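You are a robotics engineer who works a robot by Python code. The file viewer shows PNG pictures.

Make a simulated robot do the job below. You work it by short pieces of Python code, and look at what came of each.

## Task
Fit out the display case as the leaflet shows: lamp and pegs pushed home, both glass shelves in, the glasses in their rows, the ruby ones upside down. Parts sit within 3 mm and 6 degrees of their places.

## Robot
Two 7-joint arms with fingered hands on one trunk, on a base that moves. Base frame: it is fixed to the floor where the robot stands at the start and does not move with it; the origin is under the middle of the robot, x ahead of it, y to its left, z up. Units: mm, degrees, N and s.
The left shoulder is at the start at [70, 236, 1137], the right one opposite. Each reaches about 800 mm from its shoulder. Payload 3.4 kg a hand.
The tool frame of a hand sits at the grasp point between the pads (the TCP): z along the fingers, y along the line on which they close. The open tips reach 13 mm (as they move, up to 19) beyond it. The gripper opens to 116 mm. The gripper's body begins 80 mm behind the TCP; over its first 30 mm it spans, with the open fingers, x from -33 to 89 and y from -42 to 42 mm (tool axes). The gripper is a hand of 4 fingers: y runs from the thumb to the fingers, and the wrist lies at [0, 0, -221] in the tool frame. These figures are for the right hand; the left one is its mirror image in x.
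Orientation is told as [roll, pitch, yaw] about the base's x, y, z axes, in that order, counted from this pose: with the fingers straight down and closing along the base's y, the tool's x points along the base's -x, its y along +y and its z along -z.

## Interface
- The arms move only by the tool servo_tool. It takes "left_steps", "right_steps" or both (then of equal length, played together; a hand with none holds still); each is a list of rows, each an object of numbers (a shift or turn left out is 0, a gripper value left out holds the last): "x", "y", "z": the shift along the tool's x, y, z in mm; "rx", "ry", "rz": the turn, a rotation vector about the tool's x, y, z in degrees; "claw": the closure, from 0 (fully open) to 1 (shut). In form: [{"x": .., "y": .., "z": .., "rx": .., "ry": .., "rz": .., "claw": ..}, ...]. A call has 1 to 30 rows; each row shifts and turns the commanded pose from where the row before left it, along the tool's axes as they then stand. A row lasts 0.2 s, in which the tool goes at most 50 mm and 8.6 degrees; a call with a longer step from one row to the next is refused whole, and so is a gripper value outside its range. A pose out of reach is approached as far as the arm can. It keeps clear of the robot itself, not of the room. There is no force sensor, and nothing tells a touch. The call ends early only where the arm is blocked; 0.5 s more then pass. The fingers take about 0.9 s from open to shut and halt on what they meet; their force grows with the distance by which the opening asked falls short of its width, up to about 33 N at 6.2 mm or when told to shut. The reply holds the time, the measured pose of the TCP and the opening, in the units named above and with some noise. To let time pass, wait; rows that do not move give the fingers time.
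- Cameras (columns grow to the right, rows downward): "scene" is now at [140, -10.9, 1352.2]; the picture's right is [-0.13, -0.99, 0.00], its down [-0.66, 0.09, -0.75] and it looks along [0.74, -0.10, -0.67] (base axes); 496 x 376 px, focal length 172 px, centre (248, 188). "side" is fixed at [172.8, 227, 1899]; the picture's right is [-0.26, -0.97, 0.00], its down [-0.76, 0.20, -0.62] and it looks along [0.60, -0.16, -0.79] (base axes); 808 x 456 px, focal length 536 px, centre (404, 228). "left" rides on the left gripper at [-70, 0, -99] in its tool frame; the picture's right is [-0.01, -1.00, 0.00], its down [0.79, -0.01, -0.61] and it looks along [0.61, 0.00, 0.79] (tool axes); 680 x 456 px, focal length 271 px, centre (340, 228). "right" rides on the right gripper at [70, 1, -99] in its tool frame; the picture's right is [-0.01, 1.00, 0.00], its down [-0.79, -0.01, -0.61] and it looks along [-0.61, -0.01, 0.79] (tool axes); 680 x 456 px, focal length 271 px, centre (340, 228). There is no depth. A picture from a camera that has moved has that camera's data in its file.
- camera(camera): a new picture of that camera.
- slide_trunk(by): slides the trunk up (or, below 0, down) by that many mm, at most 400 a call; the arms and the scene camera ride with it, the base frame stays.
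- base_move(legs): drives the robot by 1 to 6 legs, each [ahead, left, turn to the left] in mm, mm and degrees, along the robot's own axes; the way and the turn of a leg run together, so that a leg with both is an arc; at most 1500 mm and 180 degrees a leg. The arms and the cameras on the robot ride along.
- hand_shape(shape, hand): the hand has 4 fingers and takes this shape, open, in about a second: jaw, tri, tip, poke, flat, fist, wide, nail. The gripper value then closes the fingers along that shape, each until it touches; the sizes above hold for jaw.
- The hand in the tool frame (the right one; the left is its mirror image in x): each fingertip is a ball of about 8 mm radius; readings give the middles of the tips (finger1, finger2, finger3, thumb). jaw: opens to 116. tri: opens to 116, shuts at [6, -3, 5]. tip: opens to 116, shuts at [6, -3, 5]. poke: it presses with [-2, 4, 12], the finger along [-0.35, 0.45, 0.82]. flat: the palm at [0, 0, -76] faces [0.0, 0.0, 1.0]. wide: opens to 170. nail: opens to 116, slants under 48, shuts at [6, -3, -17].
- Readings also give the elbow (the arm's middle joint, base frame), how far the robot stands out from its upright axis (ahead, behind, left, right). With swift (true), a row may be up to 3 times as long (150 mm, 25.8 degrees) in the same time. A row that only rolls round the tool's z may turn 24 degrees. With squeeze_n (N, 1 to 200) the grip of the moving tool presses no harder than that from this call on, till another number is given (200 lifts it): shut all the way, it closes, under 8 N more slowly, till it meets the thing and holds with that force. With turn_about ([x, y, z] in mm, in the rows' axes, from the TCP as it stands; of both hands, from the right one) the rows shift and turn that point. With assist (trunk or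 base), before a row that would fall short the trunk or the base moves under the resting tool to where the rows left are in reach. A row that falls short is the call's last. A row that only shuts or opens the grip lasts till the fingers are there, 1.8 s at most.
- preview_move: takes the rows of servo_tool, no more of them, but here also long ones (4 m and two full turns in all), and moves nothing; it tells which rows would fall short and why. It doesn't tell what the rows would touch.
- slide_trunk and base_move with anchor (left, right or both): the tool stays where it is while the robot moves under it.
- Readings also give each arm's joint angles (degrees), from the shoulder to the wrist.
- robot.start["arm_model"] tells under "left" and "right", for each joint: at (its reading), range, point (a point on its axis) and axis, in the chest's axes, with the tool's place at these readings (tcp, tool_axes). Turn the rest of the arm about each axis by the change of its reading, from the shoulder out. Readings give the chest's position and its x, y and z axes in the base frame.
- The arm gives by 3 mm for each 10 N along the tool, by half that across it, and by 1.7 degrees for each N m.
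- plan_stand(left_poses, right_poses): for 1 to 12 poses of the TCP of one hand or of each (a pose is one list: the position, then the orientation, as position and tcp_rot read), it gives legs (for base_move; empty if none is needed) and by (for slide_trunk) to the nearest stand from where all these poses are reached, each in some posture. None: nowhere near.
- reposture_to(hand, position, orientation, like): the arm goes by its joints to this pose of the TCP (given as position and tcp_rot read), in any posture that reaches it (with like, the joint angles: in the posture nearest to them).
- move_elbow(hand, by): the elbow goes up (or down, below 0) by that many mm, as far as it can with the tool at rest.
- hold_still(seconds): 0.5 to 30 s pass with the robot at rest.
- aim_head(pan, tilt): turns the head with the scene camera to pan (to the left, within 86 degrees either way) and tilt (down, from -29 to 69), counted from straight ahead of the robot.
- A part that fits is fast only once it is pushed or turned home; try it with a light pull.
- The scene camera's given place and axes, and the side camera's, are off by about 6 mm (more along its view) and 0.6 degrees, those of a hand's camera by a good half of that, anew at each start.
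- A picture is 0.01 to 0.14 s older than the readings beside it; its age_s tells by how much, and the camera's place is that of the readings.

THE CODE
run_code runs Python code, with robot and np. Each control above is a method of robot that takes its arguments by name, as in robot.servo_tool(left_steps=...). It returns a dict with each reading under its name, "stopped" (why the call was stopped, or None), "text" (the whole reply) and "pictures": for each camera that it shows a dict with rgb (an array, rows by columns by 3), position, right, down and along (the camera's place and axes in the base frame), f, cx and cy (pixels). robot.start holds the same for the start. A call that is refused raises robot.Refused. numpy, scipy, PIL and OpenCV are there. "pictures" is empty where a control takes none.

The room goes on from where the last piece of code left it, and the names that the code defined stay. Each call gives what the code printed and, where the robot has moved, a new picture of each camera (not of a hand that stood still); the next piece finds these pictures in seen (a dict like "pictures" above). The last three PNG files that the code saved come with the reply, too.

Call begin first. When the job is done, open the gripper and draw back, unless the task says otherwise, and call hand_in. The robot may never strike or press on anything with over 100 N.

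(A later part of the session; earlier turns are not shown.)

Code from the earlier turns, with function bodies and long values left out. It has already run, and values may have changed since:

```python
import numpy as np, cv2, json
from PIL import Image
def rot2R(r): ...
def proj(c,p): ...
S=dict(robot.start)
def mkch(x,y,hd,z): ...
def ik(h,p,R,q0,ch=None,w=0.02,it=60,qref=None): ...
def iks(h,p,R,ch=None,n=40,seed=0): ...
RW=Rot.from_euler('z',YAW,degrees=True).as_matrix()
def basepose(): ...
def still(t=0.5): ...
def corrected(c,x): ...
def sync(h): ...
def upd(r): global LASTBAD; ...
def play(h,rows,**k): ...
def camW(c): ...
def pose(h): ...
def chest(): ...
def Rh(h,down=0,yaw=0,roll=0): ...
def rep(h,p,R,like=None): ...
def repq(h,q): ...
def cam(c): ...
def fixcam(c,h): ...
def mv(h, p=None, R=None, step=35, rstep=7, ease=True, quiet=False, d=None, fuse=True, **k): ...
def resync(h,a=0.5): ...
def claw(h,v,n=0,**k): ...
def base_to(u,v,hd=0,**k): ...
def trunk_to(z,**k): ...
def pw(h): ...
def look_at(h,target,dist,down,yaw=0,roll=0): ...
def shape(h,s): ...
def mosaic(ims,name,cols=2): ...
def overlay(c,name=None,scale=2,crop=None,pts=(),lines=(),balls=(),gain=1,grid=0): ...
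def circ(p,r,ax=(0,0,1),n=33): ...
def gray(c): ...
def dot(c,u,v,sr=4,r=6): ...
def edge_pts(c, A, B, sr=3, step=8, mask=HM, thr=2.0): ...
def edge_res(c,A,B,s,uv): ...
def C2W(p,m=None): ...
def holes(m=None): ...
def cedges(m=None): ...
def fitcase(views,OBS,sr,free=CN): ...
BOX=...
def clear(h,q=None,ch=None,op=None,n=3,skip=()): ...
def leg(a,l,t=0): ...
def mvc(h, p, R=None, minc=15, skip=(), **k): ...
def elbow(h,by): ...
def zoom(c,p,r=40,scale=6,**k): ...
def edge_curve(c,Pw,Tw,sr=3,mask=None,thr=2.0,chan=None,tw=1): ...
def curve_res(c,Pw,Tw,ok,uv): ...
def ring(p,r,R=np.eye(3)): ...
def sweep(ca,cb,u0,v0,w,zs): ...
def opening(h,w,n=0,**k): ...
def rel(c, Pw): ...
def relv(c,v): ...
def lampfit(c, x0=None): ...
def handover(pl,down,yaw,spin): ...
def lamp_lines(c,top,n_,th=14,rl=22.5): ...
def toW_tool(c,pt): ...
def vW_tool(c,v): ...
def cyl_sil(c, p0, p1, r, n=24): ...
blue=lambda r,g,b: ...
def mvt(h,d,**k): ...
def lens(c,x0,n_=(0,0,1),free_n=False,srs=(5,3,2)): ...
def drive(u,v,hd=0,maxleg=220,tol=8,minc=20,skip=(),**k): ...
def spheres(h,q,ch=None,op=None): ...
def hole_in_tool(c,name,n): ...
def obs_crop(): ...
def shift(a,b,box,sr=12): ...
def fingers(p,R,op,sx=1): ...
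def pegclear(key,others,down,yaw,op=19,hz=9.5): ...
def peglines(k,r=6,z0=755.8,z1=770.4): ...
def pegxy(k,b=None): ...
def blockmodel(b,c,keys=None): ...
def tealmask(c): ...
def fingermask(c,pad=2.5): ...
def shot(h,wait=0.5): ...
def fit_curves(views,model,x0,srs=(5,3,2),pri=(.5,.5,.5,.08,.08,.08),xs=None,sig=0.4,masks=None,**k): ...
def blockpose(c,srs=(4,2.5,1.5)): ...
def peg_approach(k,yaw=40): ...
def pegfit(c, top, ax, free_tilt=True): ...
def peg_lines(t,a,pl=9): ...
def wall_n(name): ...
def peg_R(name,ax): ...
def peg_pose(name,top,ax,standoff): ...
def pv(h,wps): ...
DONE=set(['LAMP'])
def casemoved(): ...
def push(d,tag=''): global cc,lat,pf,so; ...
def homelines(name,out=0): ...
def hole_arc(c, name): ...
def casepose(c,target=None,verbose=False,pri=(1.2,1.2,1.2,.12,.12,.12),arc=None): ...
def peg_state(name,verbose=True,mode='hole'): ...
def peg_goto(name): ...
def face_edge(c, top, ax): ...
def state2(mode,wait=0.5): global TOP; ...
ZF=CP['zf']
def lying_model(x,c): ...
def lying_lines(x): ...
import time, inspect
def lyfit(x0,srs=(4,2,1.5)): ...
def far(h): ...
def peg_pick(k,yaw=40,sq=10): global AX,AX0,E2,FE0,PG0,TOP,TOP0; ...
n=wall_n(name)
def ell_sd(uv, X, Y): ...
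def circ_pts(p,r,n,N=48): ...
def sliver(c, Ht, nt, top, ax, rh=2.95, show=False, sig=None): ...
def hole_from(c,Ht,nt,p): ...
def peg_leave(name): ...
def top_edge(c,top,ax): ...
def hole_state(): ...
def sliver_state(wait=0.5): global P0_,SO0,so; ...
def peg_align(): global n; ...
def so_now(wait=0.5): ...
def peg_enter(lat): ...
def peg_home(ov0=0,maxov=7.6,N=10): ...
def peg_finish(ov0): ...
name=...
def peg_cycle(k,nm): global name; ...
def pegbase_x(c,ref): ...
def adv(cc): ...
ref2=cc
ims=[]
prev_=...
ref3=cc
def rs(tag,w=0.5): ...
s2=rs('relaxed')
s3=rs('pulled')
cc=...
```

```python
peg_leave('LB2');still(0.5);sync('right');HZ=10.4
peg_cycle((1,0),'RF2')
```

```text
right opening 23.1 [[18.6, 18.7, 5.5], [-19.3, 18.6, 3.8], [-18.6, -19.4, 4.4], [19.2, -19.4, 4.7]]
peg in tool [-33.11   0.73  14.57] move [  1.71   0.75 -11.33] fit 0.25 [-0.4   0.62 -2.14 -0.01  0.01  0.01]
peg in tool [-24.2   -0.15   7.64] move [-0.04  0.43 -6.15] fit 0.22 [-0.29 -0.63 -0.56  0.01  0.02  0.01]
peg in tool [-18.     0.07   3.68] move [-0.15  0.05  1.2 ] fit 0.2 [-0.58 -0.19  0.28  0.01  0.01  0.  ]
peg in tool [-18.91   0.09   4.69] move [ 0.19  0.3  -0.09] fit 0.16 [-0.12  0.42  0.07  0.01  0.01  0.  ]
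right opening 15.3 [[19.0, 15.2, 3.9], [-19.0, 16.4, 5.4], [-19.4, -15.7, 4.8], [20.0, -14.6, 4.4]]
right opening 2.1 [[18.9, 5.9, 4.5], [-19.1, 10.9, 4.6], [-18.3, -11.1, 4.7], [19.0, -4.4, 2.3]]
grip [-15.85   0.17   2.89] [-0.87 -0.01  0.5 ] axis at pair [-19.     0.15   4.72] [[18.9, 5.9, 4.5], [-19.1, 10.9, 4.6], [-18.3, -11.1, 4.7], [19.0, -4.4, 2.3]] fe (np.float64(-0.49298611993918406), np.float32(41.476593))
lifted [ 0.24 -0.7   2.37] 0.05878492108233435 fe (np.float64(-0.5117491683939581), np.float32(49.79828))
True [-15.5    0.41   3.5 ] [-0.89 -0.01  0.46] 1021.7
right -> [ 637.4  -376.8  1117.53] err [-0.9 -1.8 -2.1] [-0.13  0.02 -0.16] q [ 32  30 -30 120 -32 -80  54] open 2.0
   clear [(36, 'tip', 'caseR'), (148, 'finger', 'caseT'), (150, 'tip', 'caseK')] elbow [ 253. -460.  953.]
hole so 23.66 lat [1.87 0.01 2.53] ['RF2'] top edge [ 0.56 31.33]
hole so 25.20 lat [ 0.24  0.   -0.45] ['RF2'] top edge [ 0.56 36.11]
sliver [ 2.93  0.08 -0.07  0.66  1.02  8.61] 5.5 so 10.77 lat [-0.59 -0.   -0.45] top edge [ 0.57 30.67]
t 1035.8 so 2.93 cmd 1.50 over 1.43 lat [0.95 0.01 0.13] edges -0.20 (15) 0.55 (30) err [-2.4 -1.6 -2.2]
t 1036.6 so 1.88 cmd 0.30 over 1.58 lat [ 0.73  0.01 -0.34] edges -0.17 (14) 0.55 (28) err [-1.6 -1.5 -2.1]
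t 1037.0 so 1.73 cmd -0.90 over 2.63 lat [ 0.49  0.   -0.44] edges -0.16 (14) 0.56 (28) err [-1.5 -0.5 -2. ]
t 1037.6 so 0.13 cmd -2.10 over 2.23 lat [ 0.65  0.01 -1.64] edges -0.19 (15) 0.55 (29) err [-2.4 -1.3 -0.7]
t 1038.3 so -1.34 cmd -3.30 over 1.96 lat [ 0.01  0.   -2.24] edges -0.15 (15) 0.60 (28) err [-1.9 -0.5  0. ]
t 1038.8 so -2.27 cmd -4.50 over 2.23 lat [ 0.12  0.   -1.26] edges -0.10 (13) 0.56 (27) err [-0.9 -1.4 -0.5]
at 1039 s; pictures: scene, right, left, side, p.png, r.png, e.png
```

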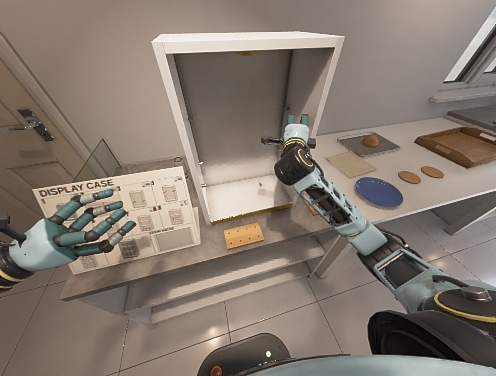

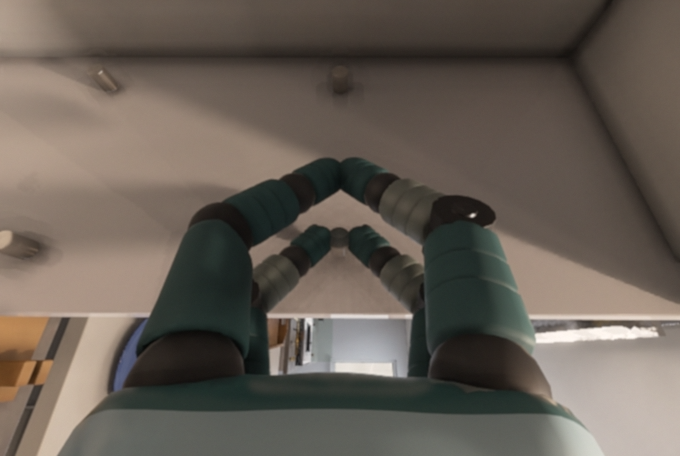

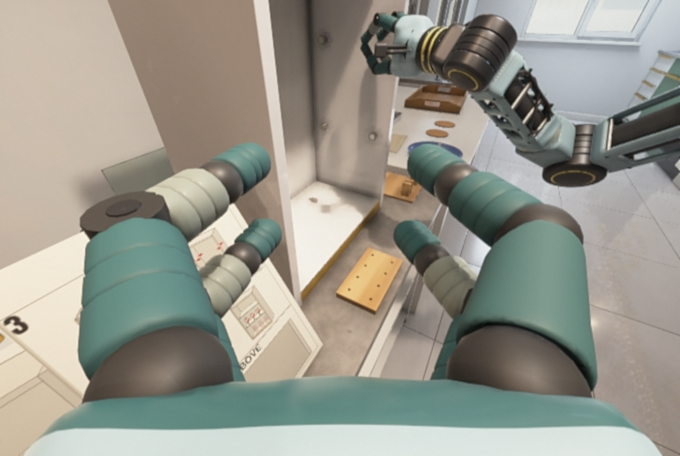

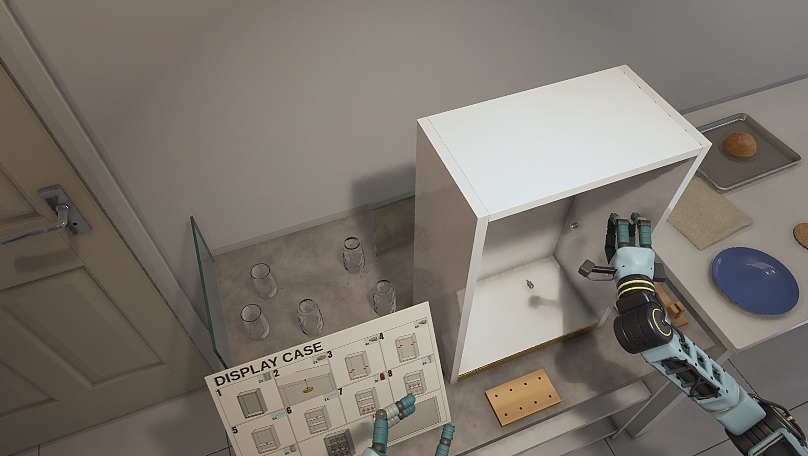

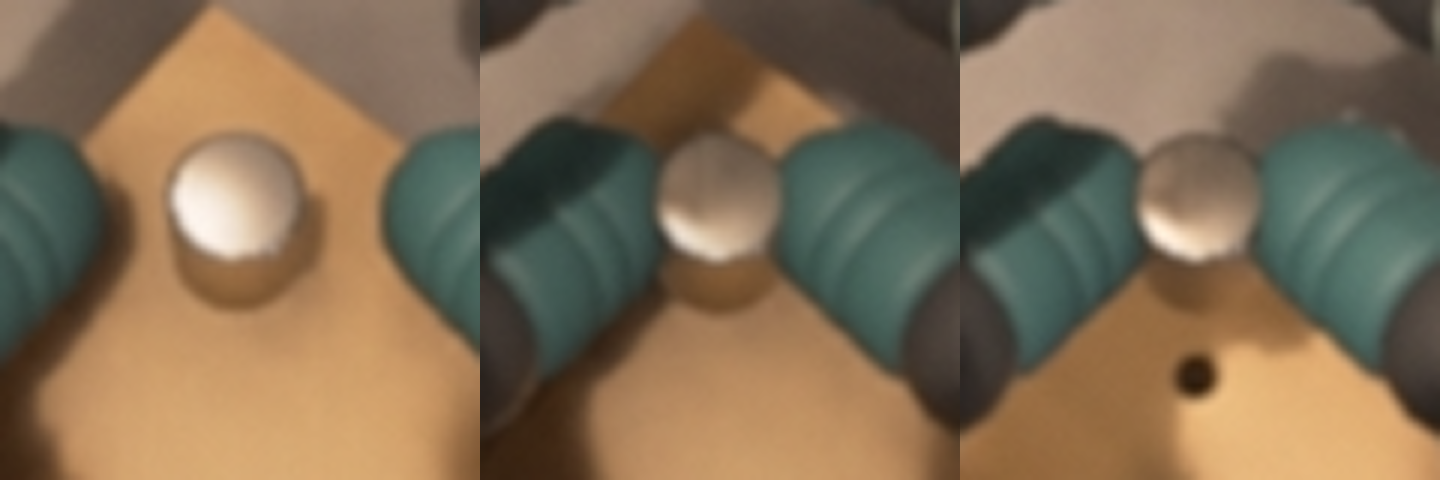

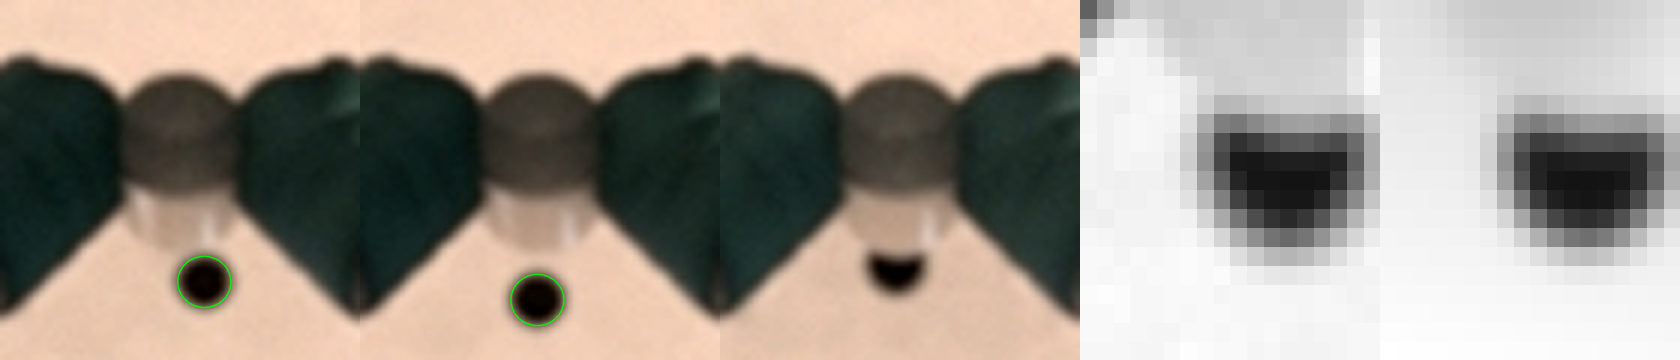

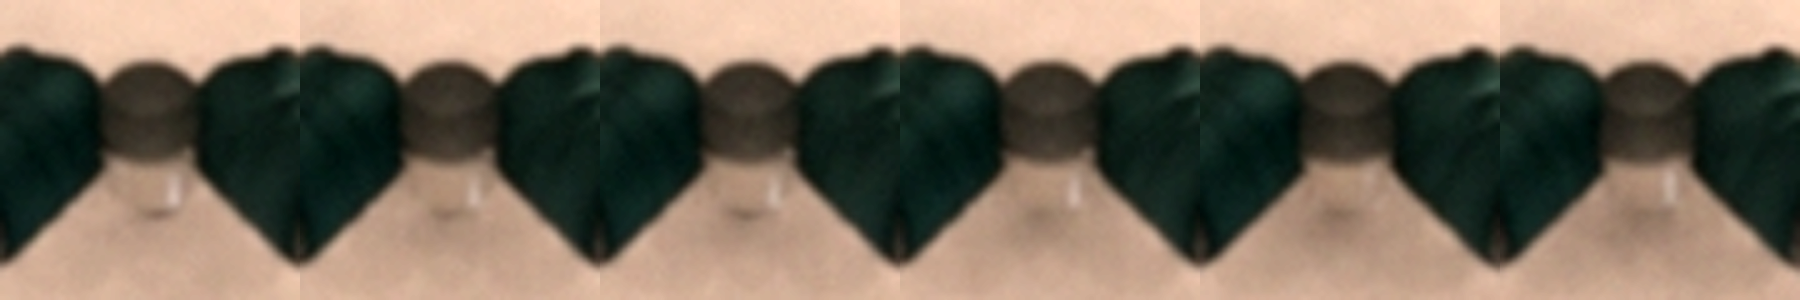

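```python
refA=shot('right',0)
def adv2(c):
    a=shift(refA,c,(24,228,52,264),20)[0];b=shift(refA,c,(555,35,600,85),12)[0];return round((b[0]-a[0])/(2.05+1.05),2),a,b
ims=[]
for i in range(2):
    mv('right',d=n*1.2,step=0.6,quiet=True,ease=False)
    cc,so,ov,e=so_now(0);ims.append(overlay(cc,None,5,(310,215,370,275),gain=2));print('   advance',adv2(cc))
    if abs(e[1]-0.56)>0.4:break
Image.fromarray(np.hstack(ims)).save('e.png')
```

```text
t 1039.3 so -2.67 cmd -5.70 over 3.03 lat [-0.23 -0.   -1.17] edges -0.26 (14) 0.54 (27) err [-0.6  0.2 -0.3]
   advance (np.float64(0.81), array([-1.75,  0.25]), array([ 0.75, -0.5 ]))
t 1040.0 so -3.67 cmd -6.90 over 3.23 lat [ 0.1   0.   -1.93] edges -0.22 (13) 0.50 (26) err [-1.1 -0.4 -0.3]
   advance (np.float64(1.85), array([-3.75, -0.25]), array([ 2.  , -2.75]))
at 1040 s; pictures: scene, left, side, e.png
```

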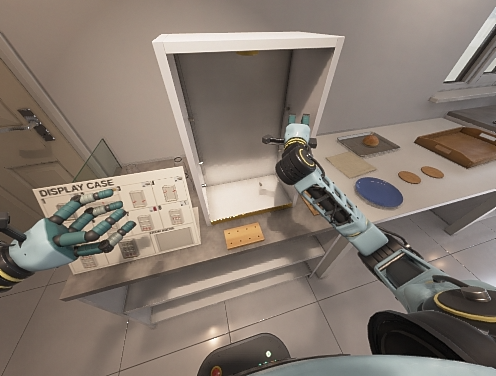

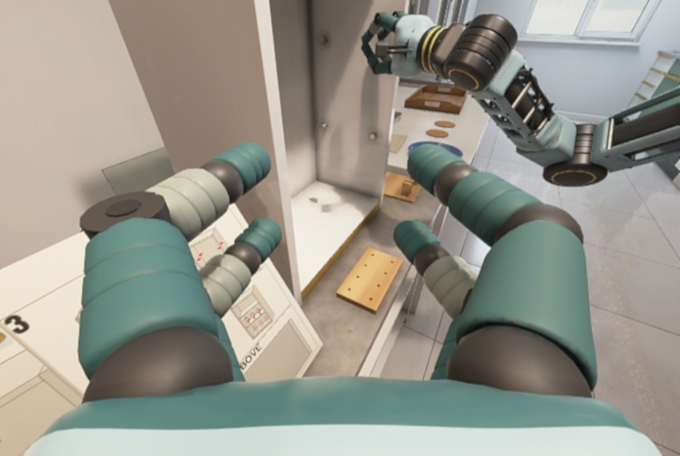

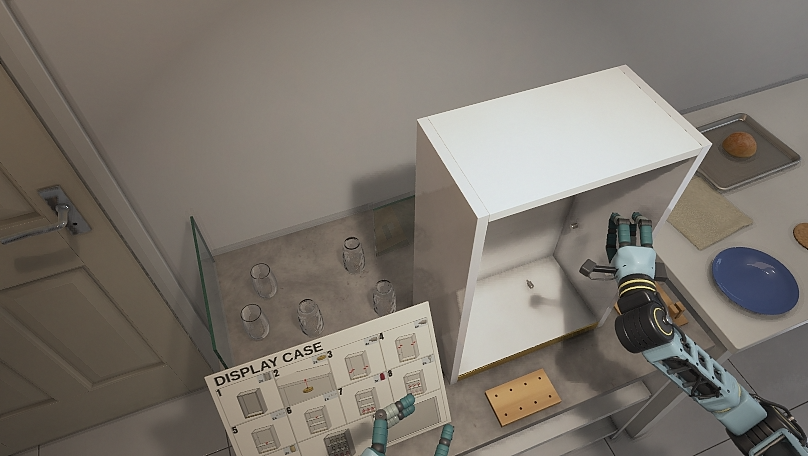

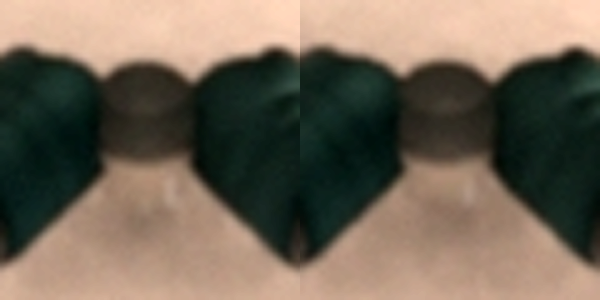

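```python
claw('right',1,squeeze_n=25);ims=[];prev_=1.85;snap=False
for i in range(8):
    mv('right',d=n*1.5,step=0.75,quiet=True,ease=False)
    cc,so,ov,e=so_now(0);ims.append(overlay(cc,None,4,(315,220,365,270),gain=2));ad,a,b=adv2(cc);print('   advance',ad,a,b)
    if ad-prev_>2.0: snap=True;break
    if ov>9.5 or abs(e[1]-0.56)>1.2:break
    prev_=ad
Image.fromarray(np.hstack(ims)).save('e.png');print(S['right_fingertips'],snap,casemoved())
```

```text
right opening 2.7 [[19.2, 5.3, 3.6], [-18.9, 10.5, 3.6], [-19.4, -10.4, 5.2], [19.5, -4.0, 2.3]]
t 1041.3 so -4.03 cmd -8.40 over 4.37 lat [ 0.03  0.   -1.78] edges 0.04 (13) 0.66 (25) err [-0.9  0.6 -0.4]
   advance 2.1 [-4.   -0.25] [ 2.5 -3. ]
t 1042.4 so -5.05 cmd -9.90 over 4.86 lat [ 0.15  0.   -2.18] edges 0.20 (12) 0.65 (24) err [-0.8  1.8  0.4]
   advance 1.94 [-3.5  -0.75] [ 2.5 -3.5]
t 1043.1 so -5.67 cmd -11.40 over 5.73 lat [ 0.32  0.   -0.97] edges 0.13 (12) 0.65 (24) err [-1.9  2.5 -0.8]
   advance 2.66 [-5. -1.] [ 3.25 -4.5 ]
t 1044.0 so -6.41 cmd -12.90 over 6.49 lat [ 0.71  0.01 -1.41] edges 0.12 (10) 0.58 (22) err [-2.5  2.9 -1. ]
   advance 3.31 [-6.25 -1.25] [ 4. -6.]
t 1044.8 so -6.94 cmd -14.40 over 7.47 lat [ 0.45  0.01 -1.43] edges 0.09 (10) 0.55 (24) err [-2.3  3.9 -1. ]
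   advance 3.55 [-6.75 -1.  ] [ 4.25 -6.25]
t 1045.5 so -7.60 cmd -15.90 over 8.30 lat [ 0.23  0.   -0.73] edges -0.09 (9) 0.48 (24) err [-1.9  4.5 -0.5]
   advance 4.27 [-8.25 -0.75] [ 5.   -6.75]
t 1046.2 so -9.53 cmd -17.40 over 7.87 lat [ 0.21  0.01 -1.97] edges -0.20 (8) 0.47 (23) err [-1.7  4.5 -0.3]
   advance 6.94 [-13.5   -1.75] [  8.  -10.5]
[[19.2, 5.3, 3.6], [-18.9, 10.5, 3.6], [-19.4, -10.4, 5.2], [19.5, -4.0, 2.3]] True [[0.0, 0.0], [0.0, 0.0], [0.0, 0.0], [0.0, 0.0]]
at 1046 s; pictures: scene, right, left, side, e.png
```

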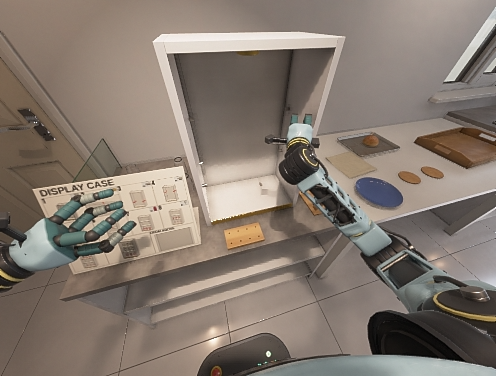

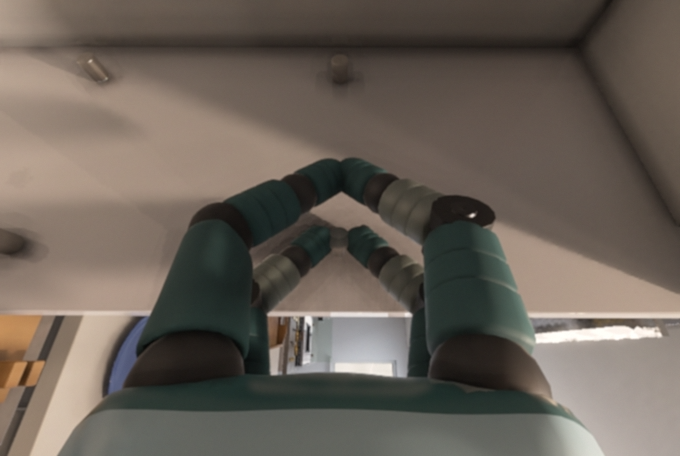

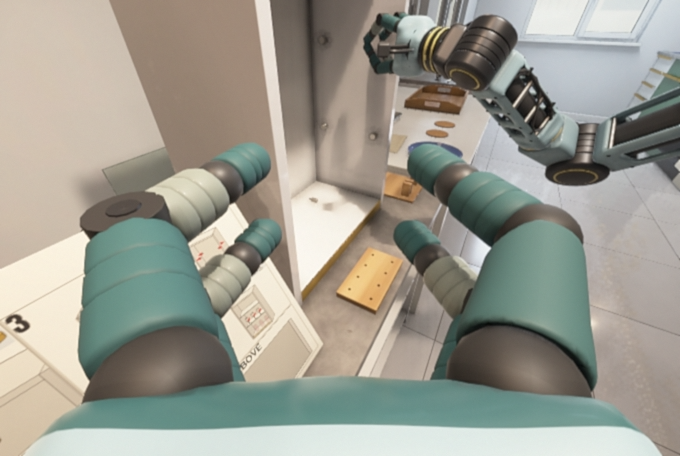

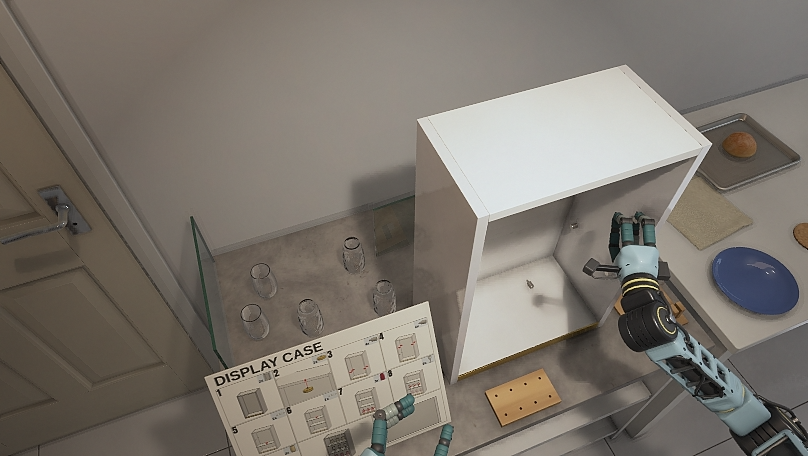

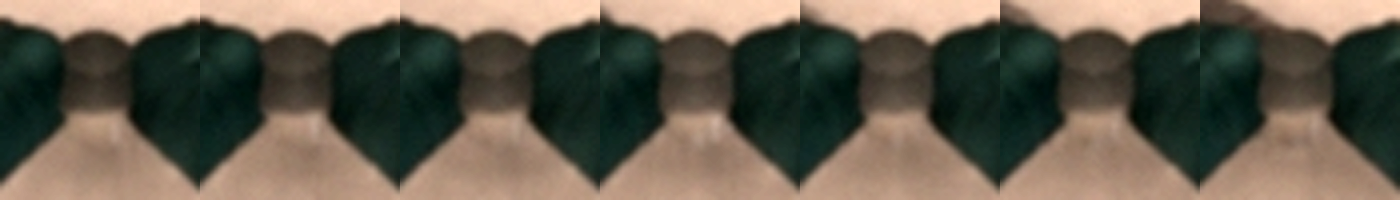

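```python
mv('right',d=n*0.8,step=0.4,quiet=True,ease=False);cc,so,ov,e=so_now(0);print(adv2(cc))
mv('right',d=-n*6.6,step=1.5,quiet=True,ease=False);cc,so,ov,e=so_now(0.5);a2=adv2(cc);print(a2)
mv('right',d=-n*2.5,step=1,quiet=True,ease=False);cc,so,ov,e=so_now(0.5);a3=adv2(cc);print(a3)
mv('right',d=n*2.2,step=1,quiet=True,ease=False)
if a2[0]-a3[0]<0.8:
    opening('right',26)
    mv('right',d=-n*22,step=6,quiet=True);DONE.add(name)
    mv('right',d=[-45,0,0]-n*25,step=15,quiet=True)
    c=shot('right');cc=casepose(c);u=proj(cc,holes()[name]);print(casemoved())
    Image.fromarray(np.hstack([overlay(cc,None,6,(u[0]-35,u[1]-40,u[0]+35,u[1]+30),gain=2,lines=L) for L in(homelines(name),())])).save('r.png')
```

```text
t 1047.1 so -10.96 cmd -18.20 over 7.24 lat [ 0.12  0.   -0.84] edges -0.32 (8) 0.41 (21) err [-1.6  3.8 -2.5]
(np.float64(7.58), array([-15.  ,  -2.25]), array([  8.5 , -11.25]))
t 1048.9 so -10.39 cmd -11.60 over 1.21 lat [-0.16 -0.   -0.99] edges 0.09 (11) 1.03 (22) err [-1.1 -2.  -1.8]
(np.float64(7.02), array([-13.  ,  -1.25]), array([  8.75, -11.25]))
t 1050.2 so -9.94 cmd -9.10 over -0.84 lat [-0.58 -0.01 -0.87] edges 0.04 (13) 1.00 (22) err [-0.6 -4.1 -1.9]
(np.float64(6.69), array([-12.  ,  -0.25]), array([  8.75, -10.5 ]))
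right opening 27.2 [[18.9, 21.0, 5.0], [-18.9, 21.9, 5.1], [-19.5, -21.6, 3.6], [18.9, -21.6, 4.0]]
[[0.0, 0.0], [0.0, 0.0], [0.0, 0.0], [0.0, 0.0]]
at 1056 s; pictures: scene, right, left, side, r.png
```

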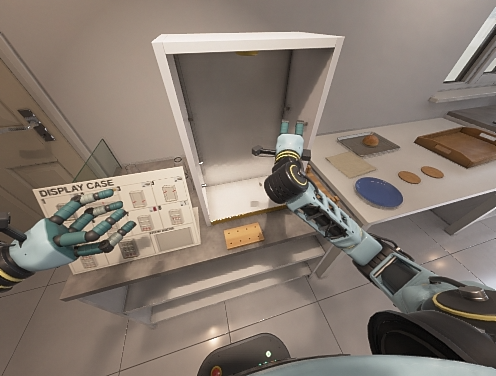

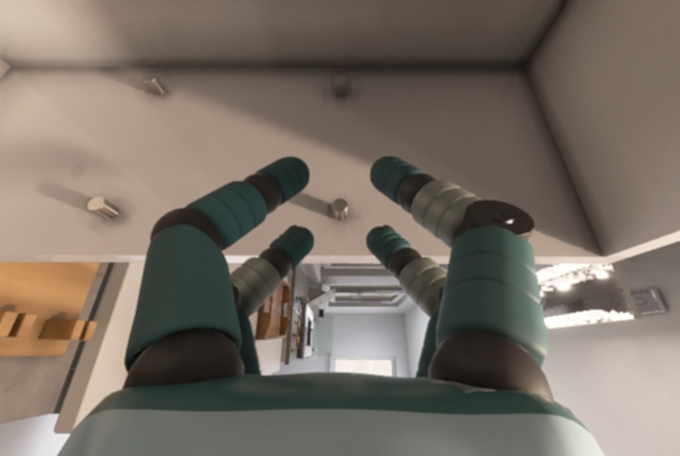

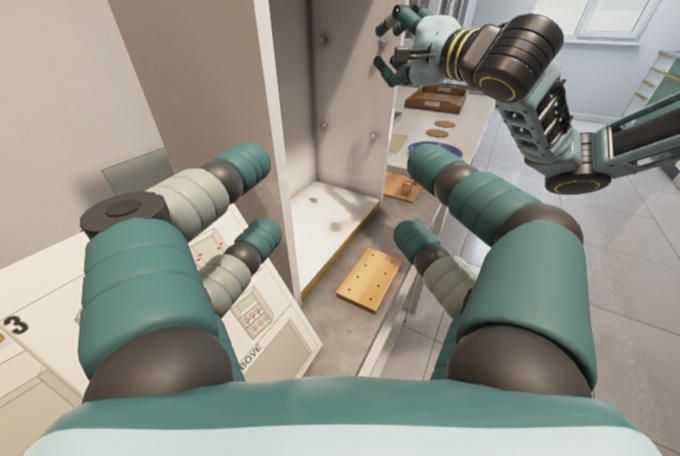

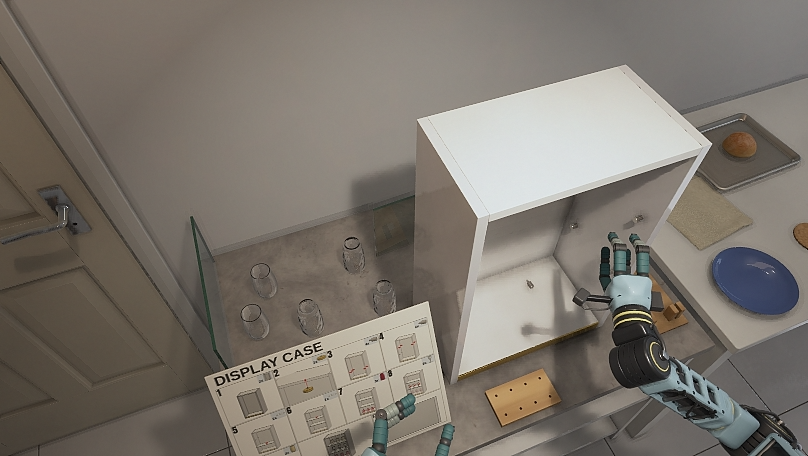

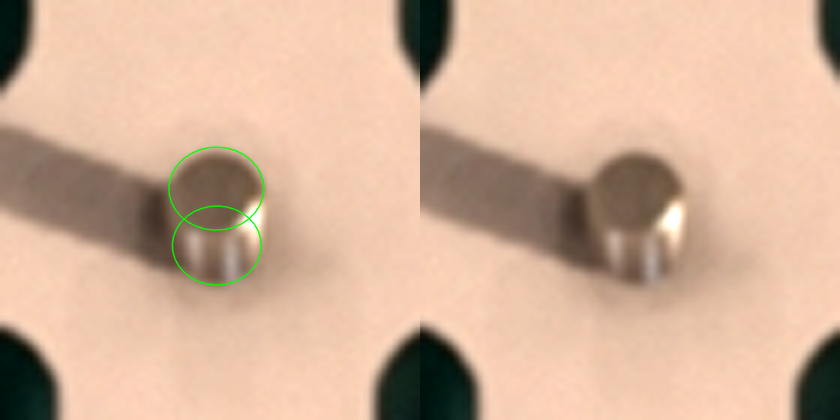

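```python
peg_leave('RF2');still(0.5);sync('right')
mvc('right',[560,-280,930],Rh('right',30,10),quiet=True)
c=shot('right');cc=casepose(c);x,dx,e=fit_curves([cc],lying_model,[744,-340,8],srs=(4,2,1.5),pri=[1e-3]*6,xs=[5,5,10]);print('lying',x,e);LY=x
shape('right','nail');ims=[]
for w_ in(40,24,12,0):
    opening('right',w_,squeeze_n=5);ims.append(overlay(shot('right'),None,2.5,(230,140,450,340)))
opening('right',24)
Image.fromarray(np.vstack([np.hstack(ims[:2]),np.hstack(ims[2:])])).save('r.png')
Rv=rot2R([0,0,8]);print(Rv)
for du in(0,100,130,150):
  for cz in(1100,1150,1200):
    ch=mkch(35.6+du,-92.8,0,cz) if len(inspect.signature(mkch).parameters)>=4 else None
    print(du,cz,end=' ')
    try: print([ (np.round(q).astype(int).tolist()) for q in iks('right',np.array([725,-343,785.]),Rv,ch=ch)][:2])
    except Exception as ex: print('ERR',ex);break
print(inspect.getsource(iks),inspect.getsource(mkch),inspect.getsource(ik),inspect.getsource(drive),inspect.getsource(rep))
```

```text
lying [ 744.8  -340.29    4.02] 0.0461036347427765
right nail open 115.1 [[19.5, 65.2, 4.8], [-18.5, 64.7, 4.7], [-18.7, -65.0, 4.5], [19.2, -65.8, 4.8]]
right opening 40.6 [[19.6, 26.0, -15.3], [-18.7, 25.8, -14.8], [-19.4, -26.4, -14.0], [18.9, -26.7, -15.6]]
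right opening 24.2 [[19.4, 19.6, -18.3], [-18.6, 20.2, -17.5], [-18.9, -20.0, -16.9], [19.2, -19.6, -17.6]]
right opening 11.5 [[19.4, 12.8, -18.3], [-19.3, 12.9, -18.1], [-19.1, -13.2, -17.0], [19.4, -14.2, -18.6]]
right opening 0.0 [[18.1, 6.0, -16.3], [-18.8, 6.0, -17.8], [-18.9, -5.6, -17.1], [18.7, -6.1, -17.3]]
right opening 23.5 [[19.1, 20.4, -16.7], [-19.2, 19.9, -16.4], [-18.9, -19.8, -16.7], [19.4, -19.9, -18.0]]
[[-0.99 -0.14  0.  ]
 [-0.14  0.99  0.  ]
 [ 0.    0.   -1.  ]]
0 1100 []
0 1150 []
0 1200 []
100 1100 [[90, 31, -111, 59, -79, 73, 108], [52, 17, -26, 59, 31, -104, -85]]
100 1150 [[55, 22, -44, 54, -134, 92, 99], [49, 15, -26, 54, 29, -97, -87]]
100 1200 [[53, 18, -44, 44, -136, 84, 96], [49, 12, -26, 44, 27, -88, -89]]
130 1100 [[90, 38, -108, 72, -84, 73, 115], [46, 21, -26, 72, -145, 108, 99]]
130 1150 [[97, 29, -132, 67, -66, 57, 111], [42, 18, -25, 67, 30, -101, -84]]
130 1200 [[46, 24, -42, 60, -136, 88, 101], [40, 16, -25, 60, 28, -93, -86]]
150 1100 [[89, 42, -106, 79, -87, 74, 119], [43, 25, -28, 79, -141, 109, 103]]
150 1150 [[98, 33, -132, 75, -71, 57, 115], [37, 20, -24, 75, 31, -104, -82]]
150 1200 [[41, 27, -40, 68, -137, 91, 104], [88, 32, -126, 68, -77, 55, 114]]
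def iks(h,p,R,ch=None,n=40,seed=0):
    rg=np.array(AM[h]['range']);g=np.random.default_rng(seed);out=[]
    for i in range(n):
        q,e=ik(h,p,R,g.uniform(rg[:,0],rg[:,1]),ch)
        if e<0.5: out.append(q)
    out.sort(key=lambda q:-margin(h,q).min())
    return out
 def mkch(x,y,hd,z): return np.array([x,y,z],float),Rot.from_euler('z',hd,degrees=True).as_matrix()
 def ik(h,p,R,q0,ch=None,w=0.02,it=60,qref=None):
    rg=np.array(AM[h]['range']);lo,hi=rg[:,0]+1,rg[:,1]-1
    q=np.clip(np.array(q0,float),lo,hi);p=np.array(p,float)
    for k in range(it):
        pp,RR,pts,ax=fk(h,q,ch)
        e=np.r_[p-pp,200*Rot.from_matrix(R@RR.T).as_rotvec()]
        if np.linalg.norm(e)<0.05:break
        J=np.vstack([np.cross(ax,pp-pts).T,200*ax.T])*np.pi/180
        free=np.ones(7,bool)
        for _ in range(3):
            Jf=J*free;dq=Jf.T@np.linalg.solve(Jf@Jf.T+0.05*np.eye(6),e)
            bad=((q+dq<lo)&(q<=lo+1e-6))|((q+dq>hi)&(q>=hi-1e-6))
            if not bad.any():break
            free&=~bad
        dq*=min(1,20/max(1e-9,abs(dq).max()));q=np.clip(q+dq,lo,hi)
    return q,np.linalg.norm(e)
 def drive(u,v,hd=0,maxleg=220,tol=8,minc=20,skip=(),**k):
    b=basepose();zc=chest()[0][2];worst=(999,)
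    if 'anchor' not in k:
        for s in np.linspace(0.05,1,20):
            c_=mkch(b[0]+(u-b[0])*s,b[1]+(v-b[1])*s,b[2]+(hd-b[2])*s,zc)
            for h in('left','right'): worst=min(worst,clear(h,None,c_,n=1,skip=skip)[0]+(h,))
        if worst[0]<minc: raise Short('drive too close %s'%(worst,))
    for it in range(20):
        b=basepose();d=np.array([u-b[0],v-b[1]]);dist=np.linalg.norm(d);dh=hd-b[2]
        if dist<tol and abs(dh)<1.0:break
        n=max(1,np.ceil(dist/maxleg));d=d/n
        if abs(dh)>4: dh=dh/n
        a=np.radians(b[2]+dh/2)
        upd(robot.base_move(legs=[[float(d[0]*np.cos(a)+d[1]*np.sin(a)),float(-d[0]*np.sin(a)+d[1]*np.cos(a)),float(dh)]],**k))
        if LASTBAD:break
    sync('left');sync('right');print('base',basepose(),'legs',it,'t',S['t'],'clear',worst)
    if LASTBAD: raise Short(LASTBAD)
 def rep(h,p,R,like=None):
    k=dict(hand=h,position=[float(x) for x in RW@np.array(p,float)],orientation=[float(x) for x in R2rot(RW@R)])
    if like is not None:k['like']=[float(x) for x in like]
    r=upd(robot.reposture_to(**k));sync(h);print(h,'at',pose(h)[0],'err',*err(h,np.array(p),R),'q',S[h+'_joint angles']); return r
at 1074 s; pictures: scene, right, side, r.png
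```

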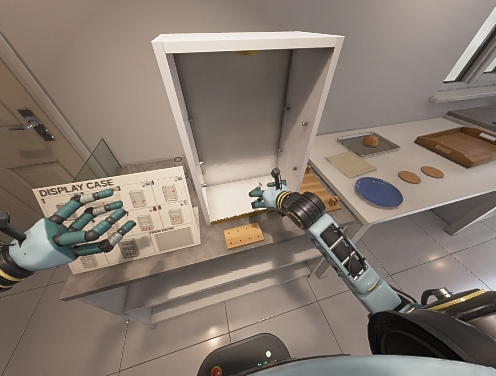

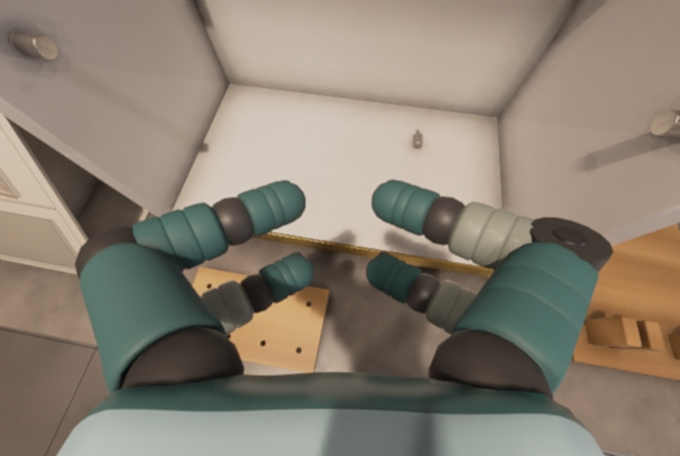

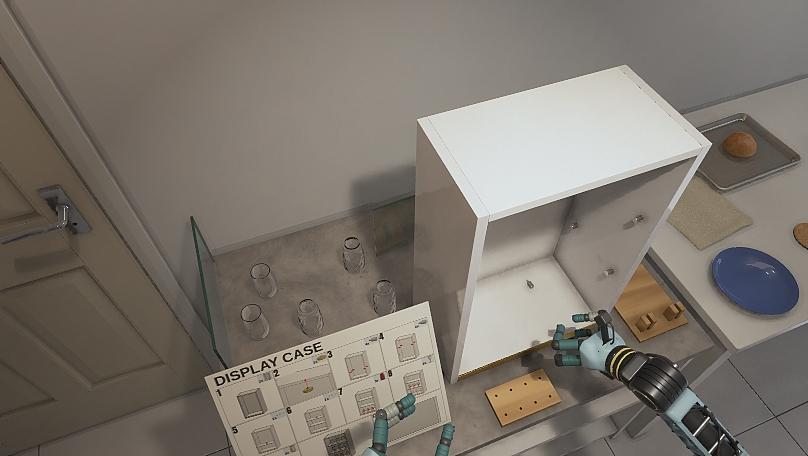

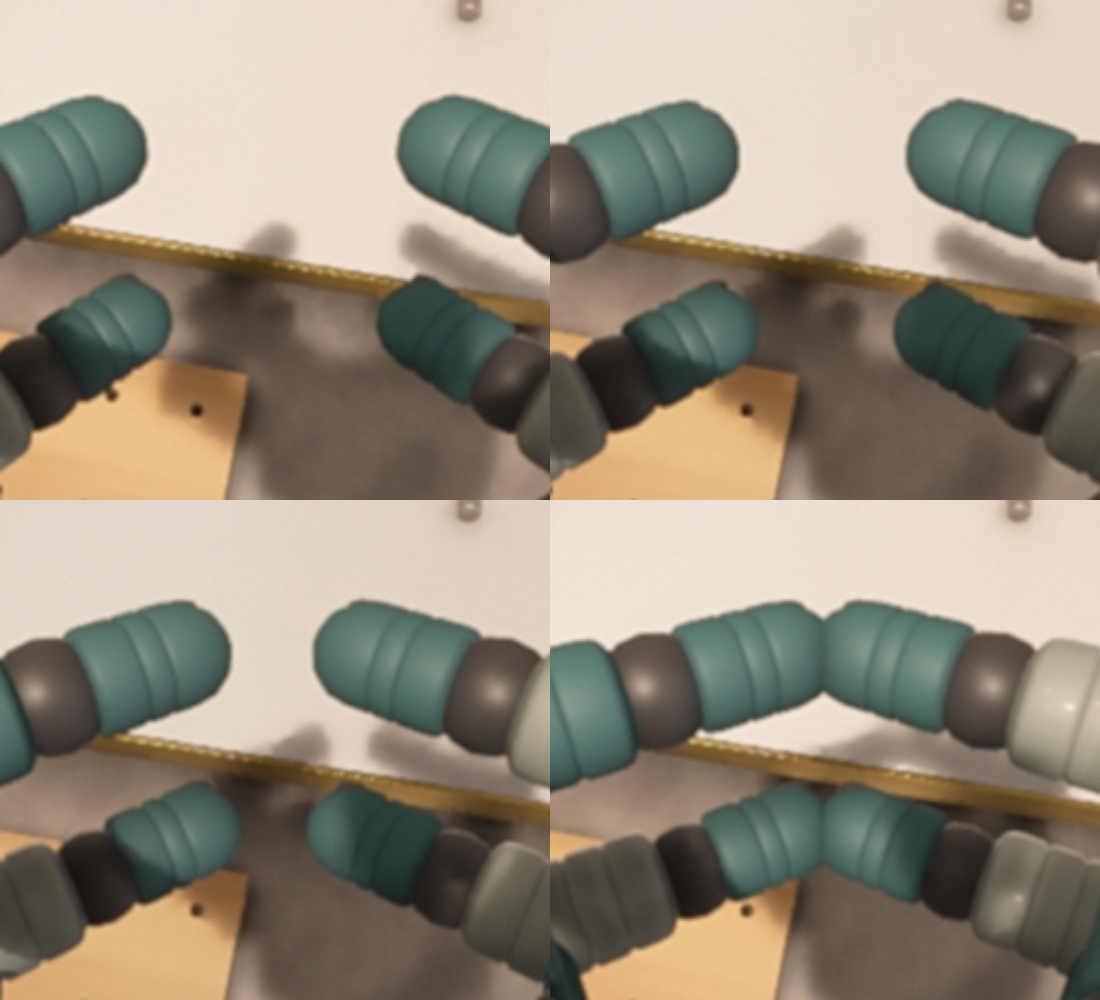

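```python
print(S['right_joint angles'],chest()[0],basepose())
mvc('right',[520,-300,930],Rh('right',30,4),quiet=True)
for r_ in(-60,-120,-180):
    mvc('right',[520,-300,930],Rh('right',30,4,r_),rstep=8,ease=False,quiet=True);print(S['right_joint angles'])
Rv=rot2R([0,0,4.0]);print(Rh('right',90,4,-180).round(2))
mvc('right',[540,-320,870],Rv)
drive(165,-92.8,0)
print(clear('left'),clear('right'))
```

```text
[0.5, 25.5, -14.1, 132.7, 8.8, -66.3, 110.3] [  38.22  -94.74 1146.6 ] [ 35.6 -92.7   0.2]
[0.6, 50.3, -23.9, 141.5, 3.3, -67.4, 81.1]
[15.0, 63.2, -39.3, 141.2, 4.2, -66.3, 35.9]
[27.7, 67.9, -52.5, 141.2, 4.1, -66.1, -17.0]
[[-1.   -0.07  0.  ]
 [-0.07  1.    0.  ]
 [ 0.    0.   -1.  ]]
right -> [ 540. -320.  870.] err [-0.3  1.3 -0.3] [0.09 0.11 0.1 ] q [  56   42  -54   94   66 -102  -53] open 23.9
   clear [(73, 'wrist', 'caseR'), (93, 'tip', 'block'), (96, 'tip', 'caseB')] elbow [ 300. -500. 1036.]
Traceback (most recent call last):
  File "code128", line 7, in <module>
    drive(165,-92.8,0)
    ~~~~~^^^^^^^^^^^^^
  File "code57", line 8, in drive
    if worst[0]<minc: raise Short('drive too close %s'%(worst,))
                      ^^^^^^^^^^^^^^^^^^^^^^^^^^^^^^^^^^^^^^^^^^
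Short: drive too close (13, 'fore', 'caseR', 'right')
at 1085 s; pictures: scene, right, left, side
```

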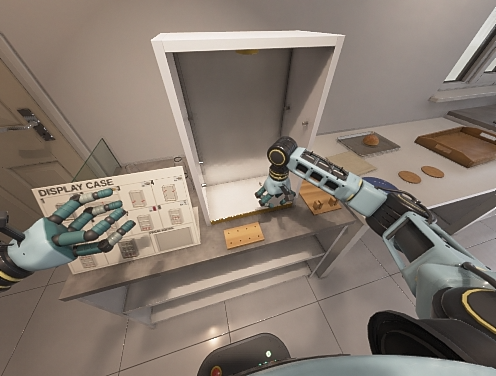

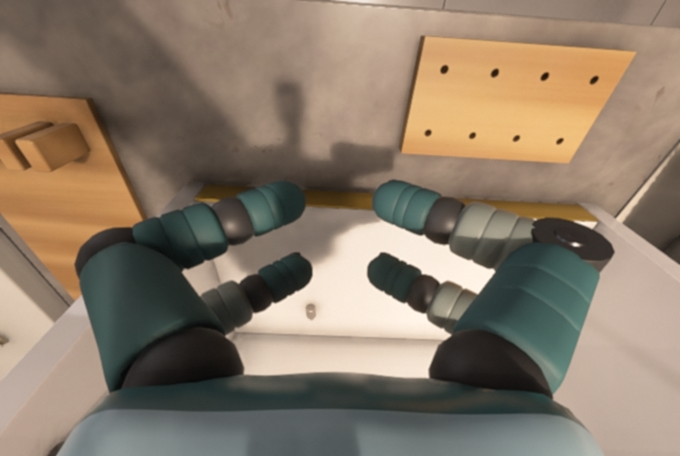

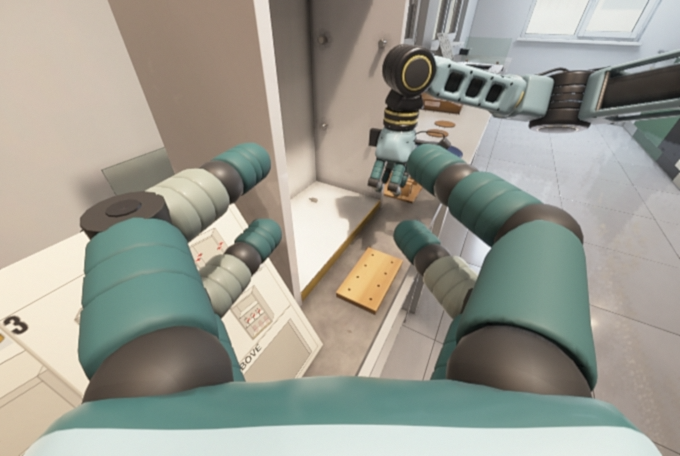

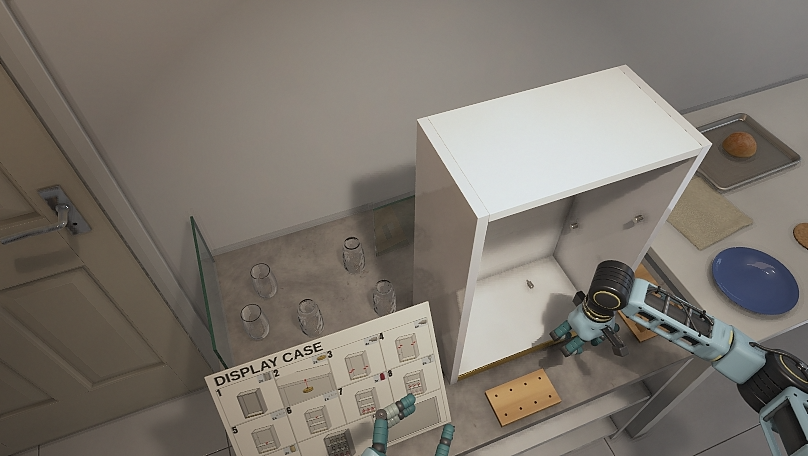

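```python
for nm,H in holes().items():
    if nm in DONE and nm!='LAMP':
        s=1 if nm[0]=='L' else -1;v0,v1=sorted([H[1],H[1]-s*15.5]);BOX['peg'+nm]=(H[0]-6,H[0]+6,v0,v1,H[2]-6,H[2]+6)
print(BOX['caseR'],BOX['pegRF1'])
print(min(clear('left',None,mkch(35.6+125*s,-92.8+105*s,0,1146),n=1)[0] for s in np.linspace(0,1,11)))
drive(160,10,0,anchor='right')
print(clear('left'),clear('right'),S['right_joint angles'],pose('right')[0],np.array(S['right_elbow'])@RW)
q,e=ik('right',np.array([725,-341,765.]),Rv,S['right_joint angles']);print(q,e,clear('right',q,n=5))
```

```text
(598, 815, -460, -441, 742, 1328) (np.float64(627.6947572966418), np.float64(639.6947572966418), np.float64(-441.16863707762445), np.float64(-425.66863707762445), np.float64(932.3060141067044), np.float64(944.3060141067044))
(79, 'tip', 'leaf9')
base [156.    6.5  -0.5] legs 1 t 1089.0 clear (999,)
[(74, 'tip', 'leaf9'), (88, 'tip', 'leaf8'), (106, 'finger', 'leaf7')] [(72, 'wrist', 'caseR'), (77, 'wrist', 'pegRF2'), (86, 'finger', 'pegRF1')] [37.7, 78.6, -44.9, 123.4, 78.9, -89.2, -53.3] [ 539.68 -321.46  869.4 ] [ 289.62 -497.69 1101.9 ]
[ 53.51  37.25 -52.42  58.45  59.15 -85.86 -81.72] 0.021255991123708236 [(-8, 'tip', 'caseB'), (10, 'tip', 'table'), (17, 'wrist', 'caseK'), (35, 'fore', 'caseR'), (39, 'wrist', 'pegRB1')]
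at 1089 s; pictures: scene, left, side
```

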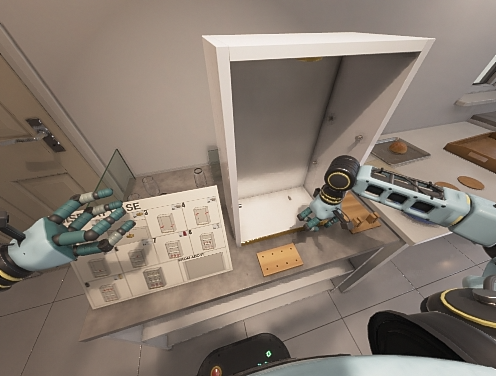

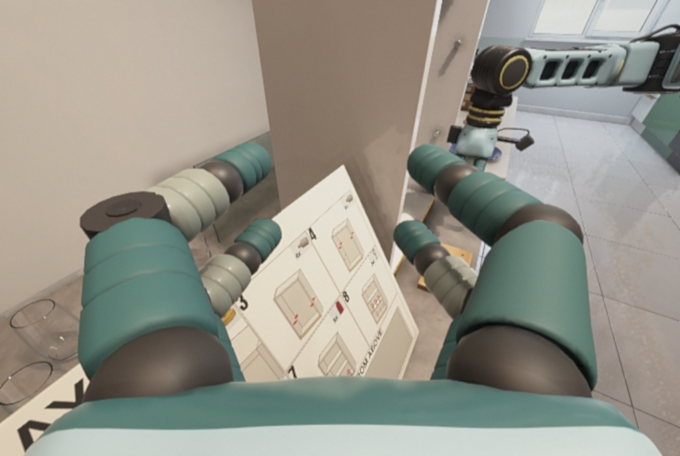

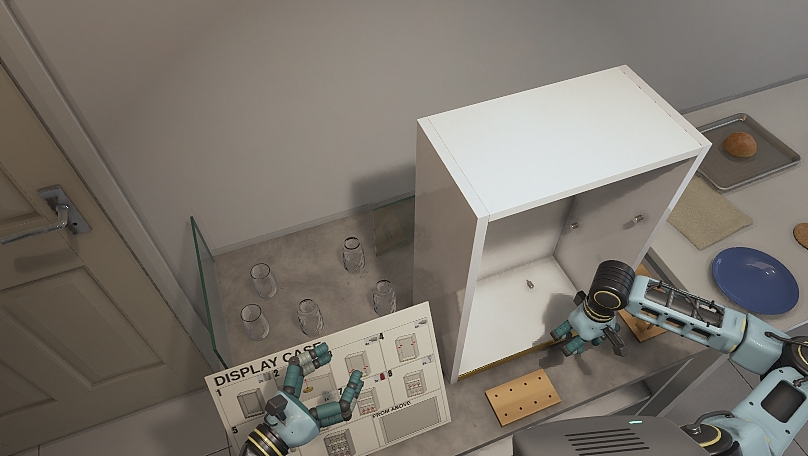

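```python
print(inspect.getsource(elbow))
elbow('right',-80);print(S['right_joint angles'],np.array(S['right_elbow'])@RW)
mvc('right',[620,-315,840],Rv)
mvc('right',[690,-330,820],Rv,step=20)
c=shot('right');cc=casepose(c);x,dx,e=fit_curves([cc],lying_model,LY,srs=(4,2,1.5),pri=[1e-3]*6,xs=[5,5,10]);print('lying',x,e)
u=proj(cc,[x[0],x[1],ZF+6]);overlay(cc,'r.png',6,(u[0]-60,u[1]-50,u[0]+60,u[1]+50),lines=lying_lines(x))
```

```text
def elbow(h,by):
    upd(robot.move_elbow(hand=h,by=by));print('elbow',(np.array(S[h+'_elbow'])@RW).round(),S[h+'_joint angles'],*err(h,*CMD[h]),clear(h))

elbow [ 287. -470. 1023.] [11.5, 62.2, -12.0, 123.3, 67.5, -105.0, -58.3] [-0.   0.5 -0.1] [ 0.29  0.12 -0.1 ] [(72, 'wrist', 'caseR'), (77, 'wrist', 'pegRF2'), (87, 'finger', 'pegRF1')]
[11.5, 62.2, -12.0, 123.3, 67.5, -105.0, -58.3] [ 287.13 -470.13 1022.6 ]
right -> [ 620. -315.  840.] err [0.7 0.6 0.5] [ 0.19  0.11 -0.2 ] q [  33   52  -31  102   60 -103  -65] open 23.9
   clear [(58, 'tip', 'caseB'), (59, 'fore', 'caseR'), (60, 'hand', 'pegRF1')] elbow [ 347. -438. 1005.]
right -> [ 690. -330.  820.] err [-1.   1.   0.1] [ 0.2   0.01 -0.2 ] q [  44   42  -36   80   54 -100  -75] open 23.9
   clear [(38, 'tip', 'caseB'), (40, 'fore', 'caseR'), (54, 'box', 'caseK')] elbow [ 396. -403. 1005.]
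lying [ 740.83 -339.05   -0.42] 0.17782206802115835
at 1094 s; pictures: scene, right, left, side, r.png
```

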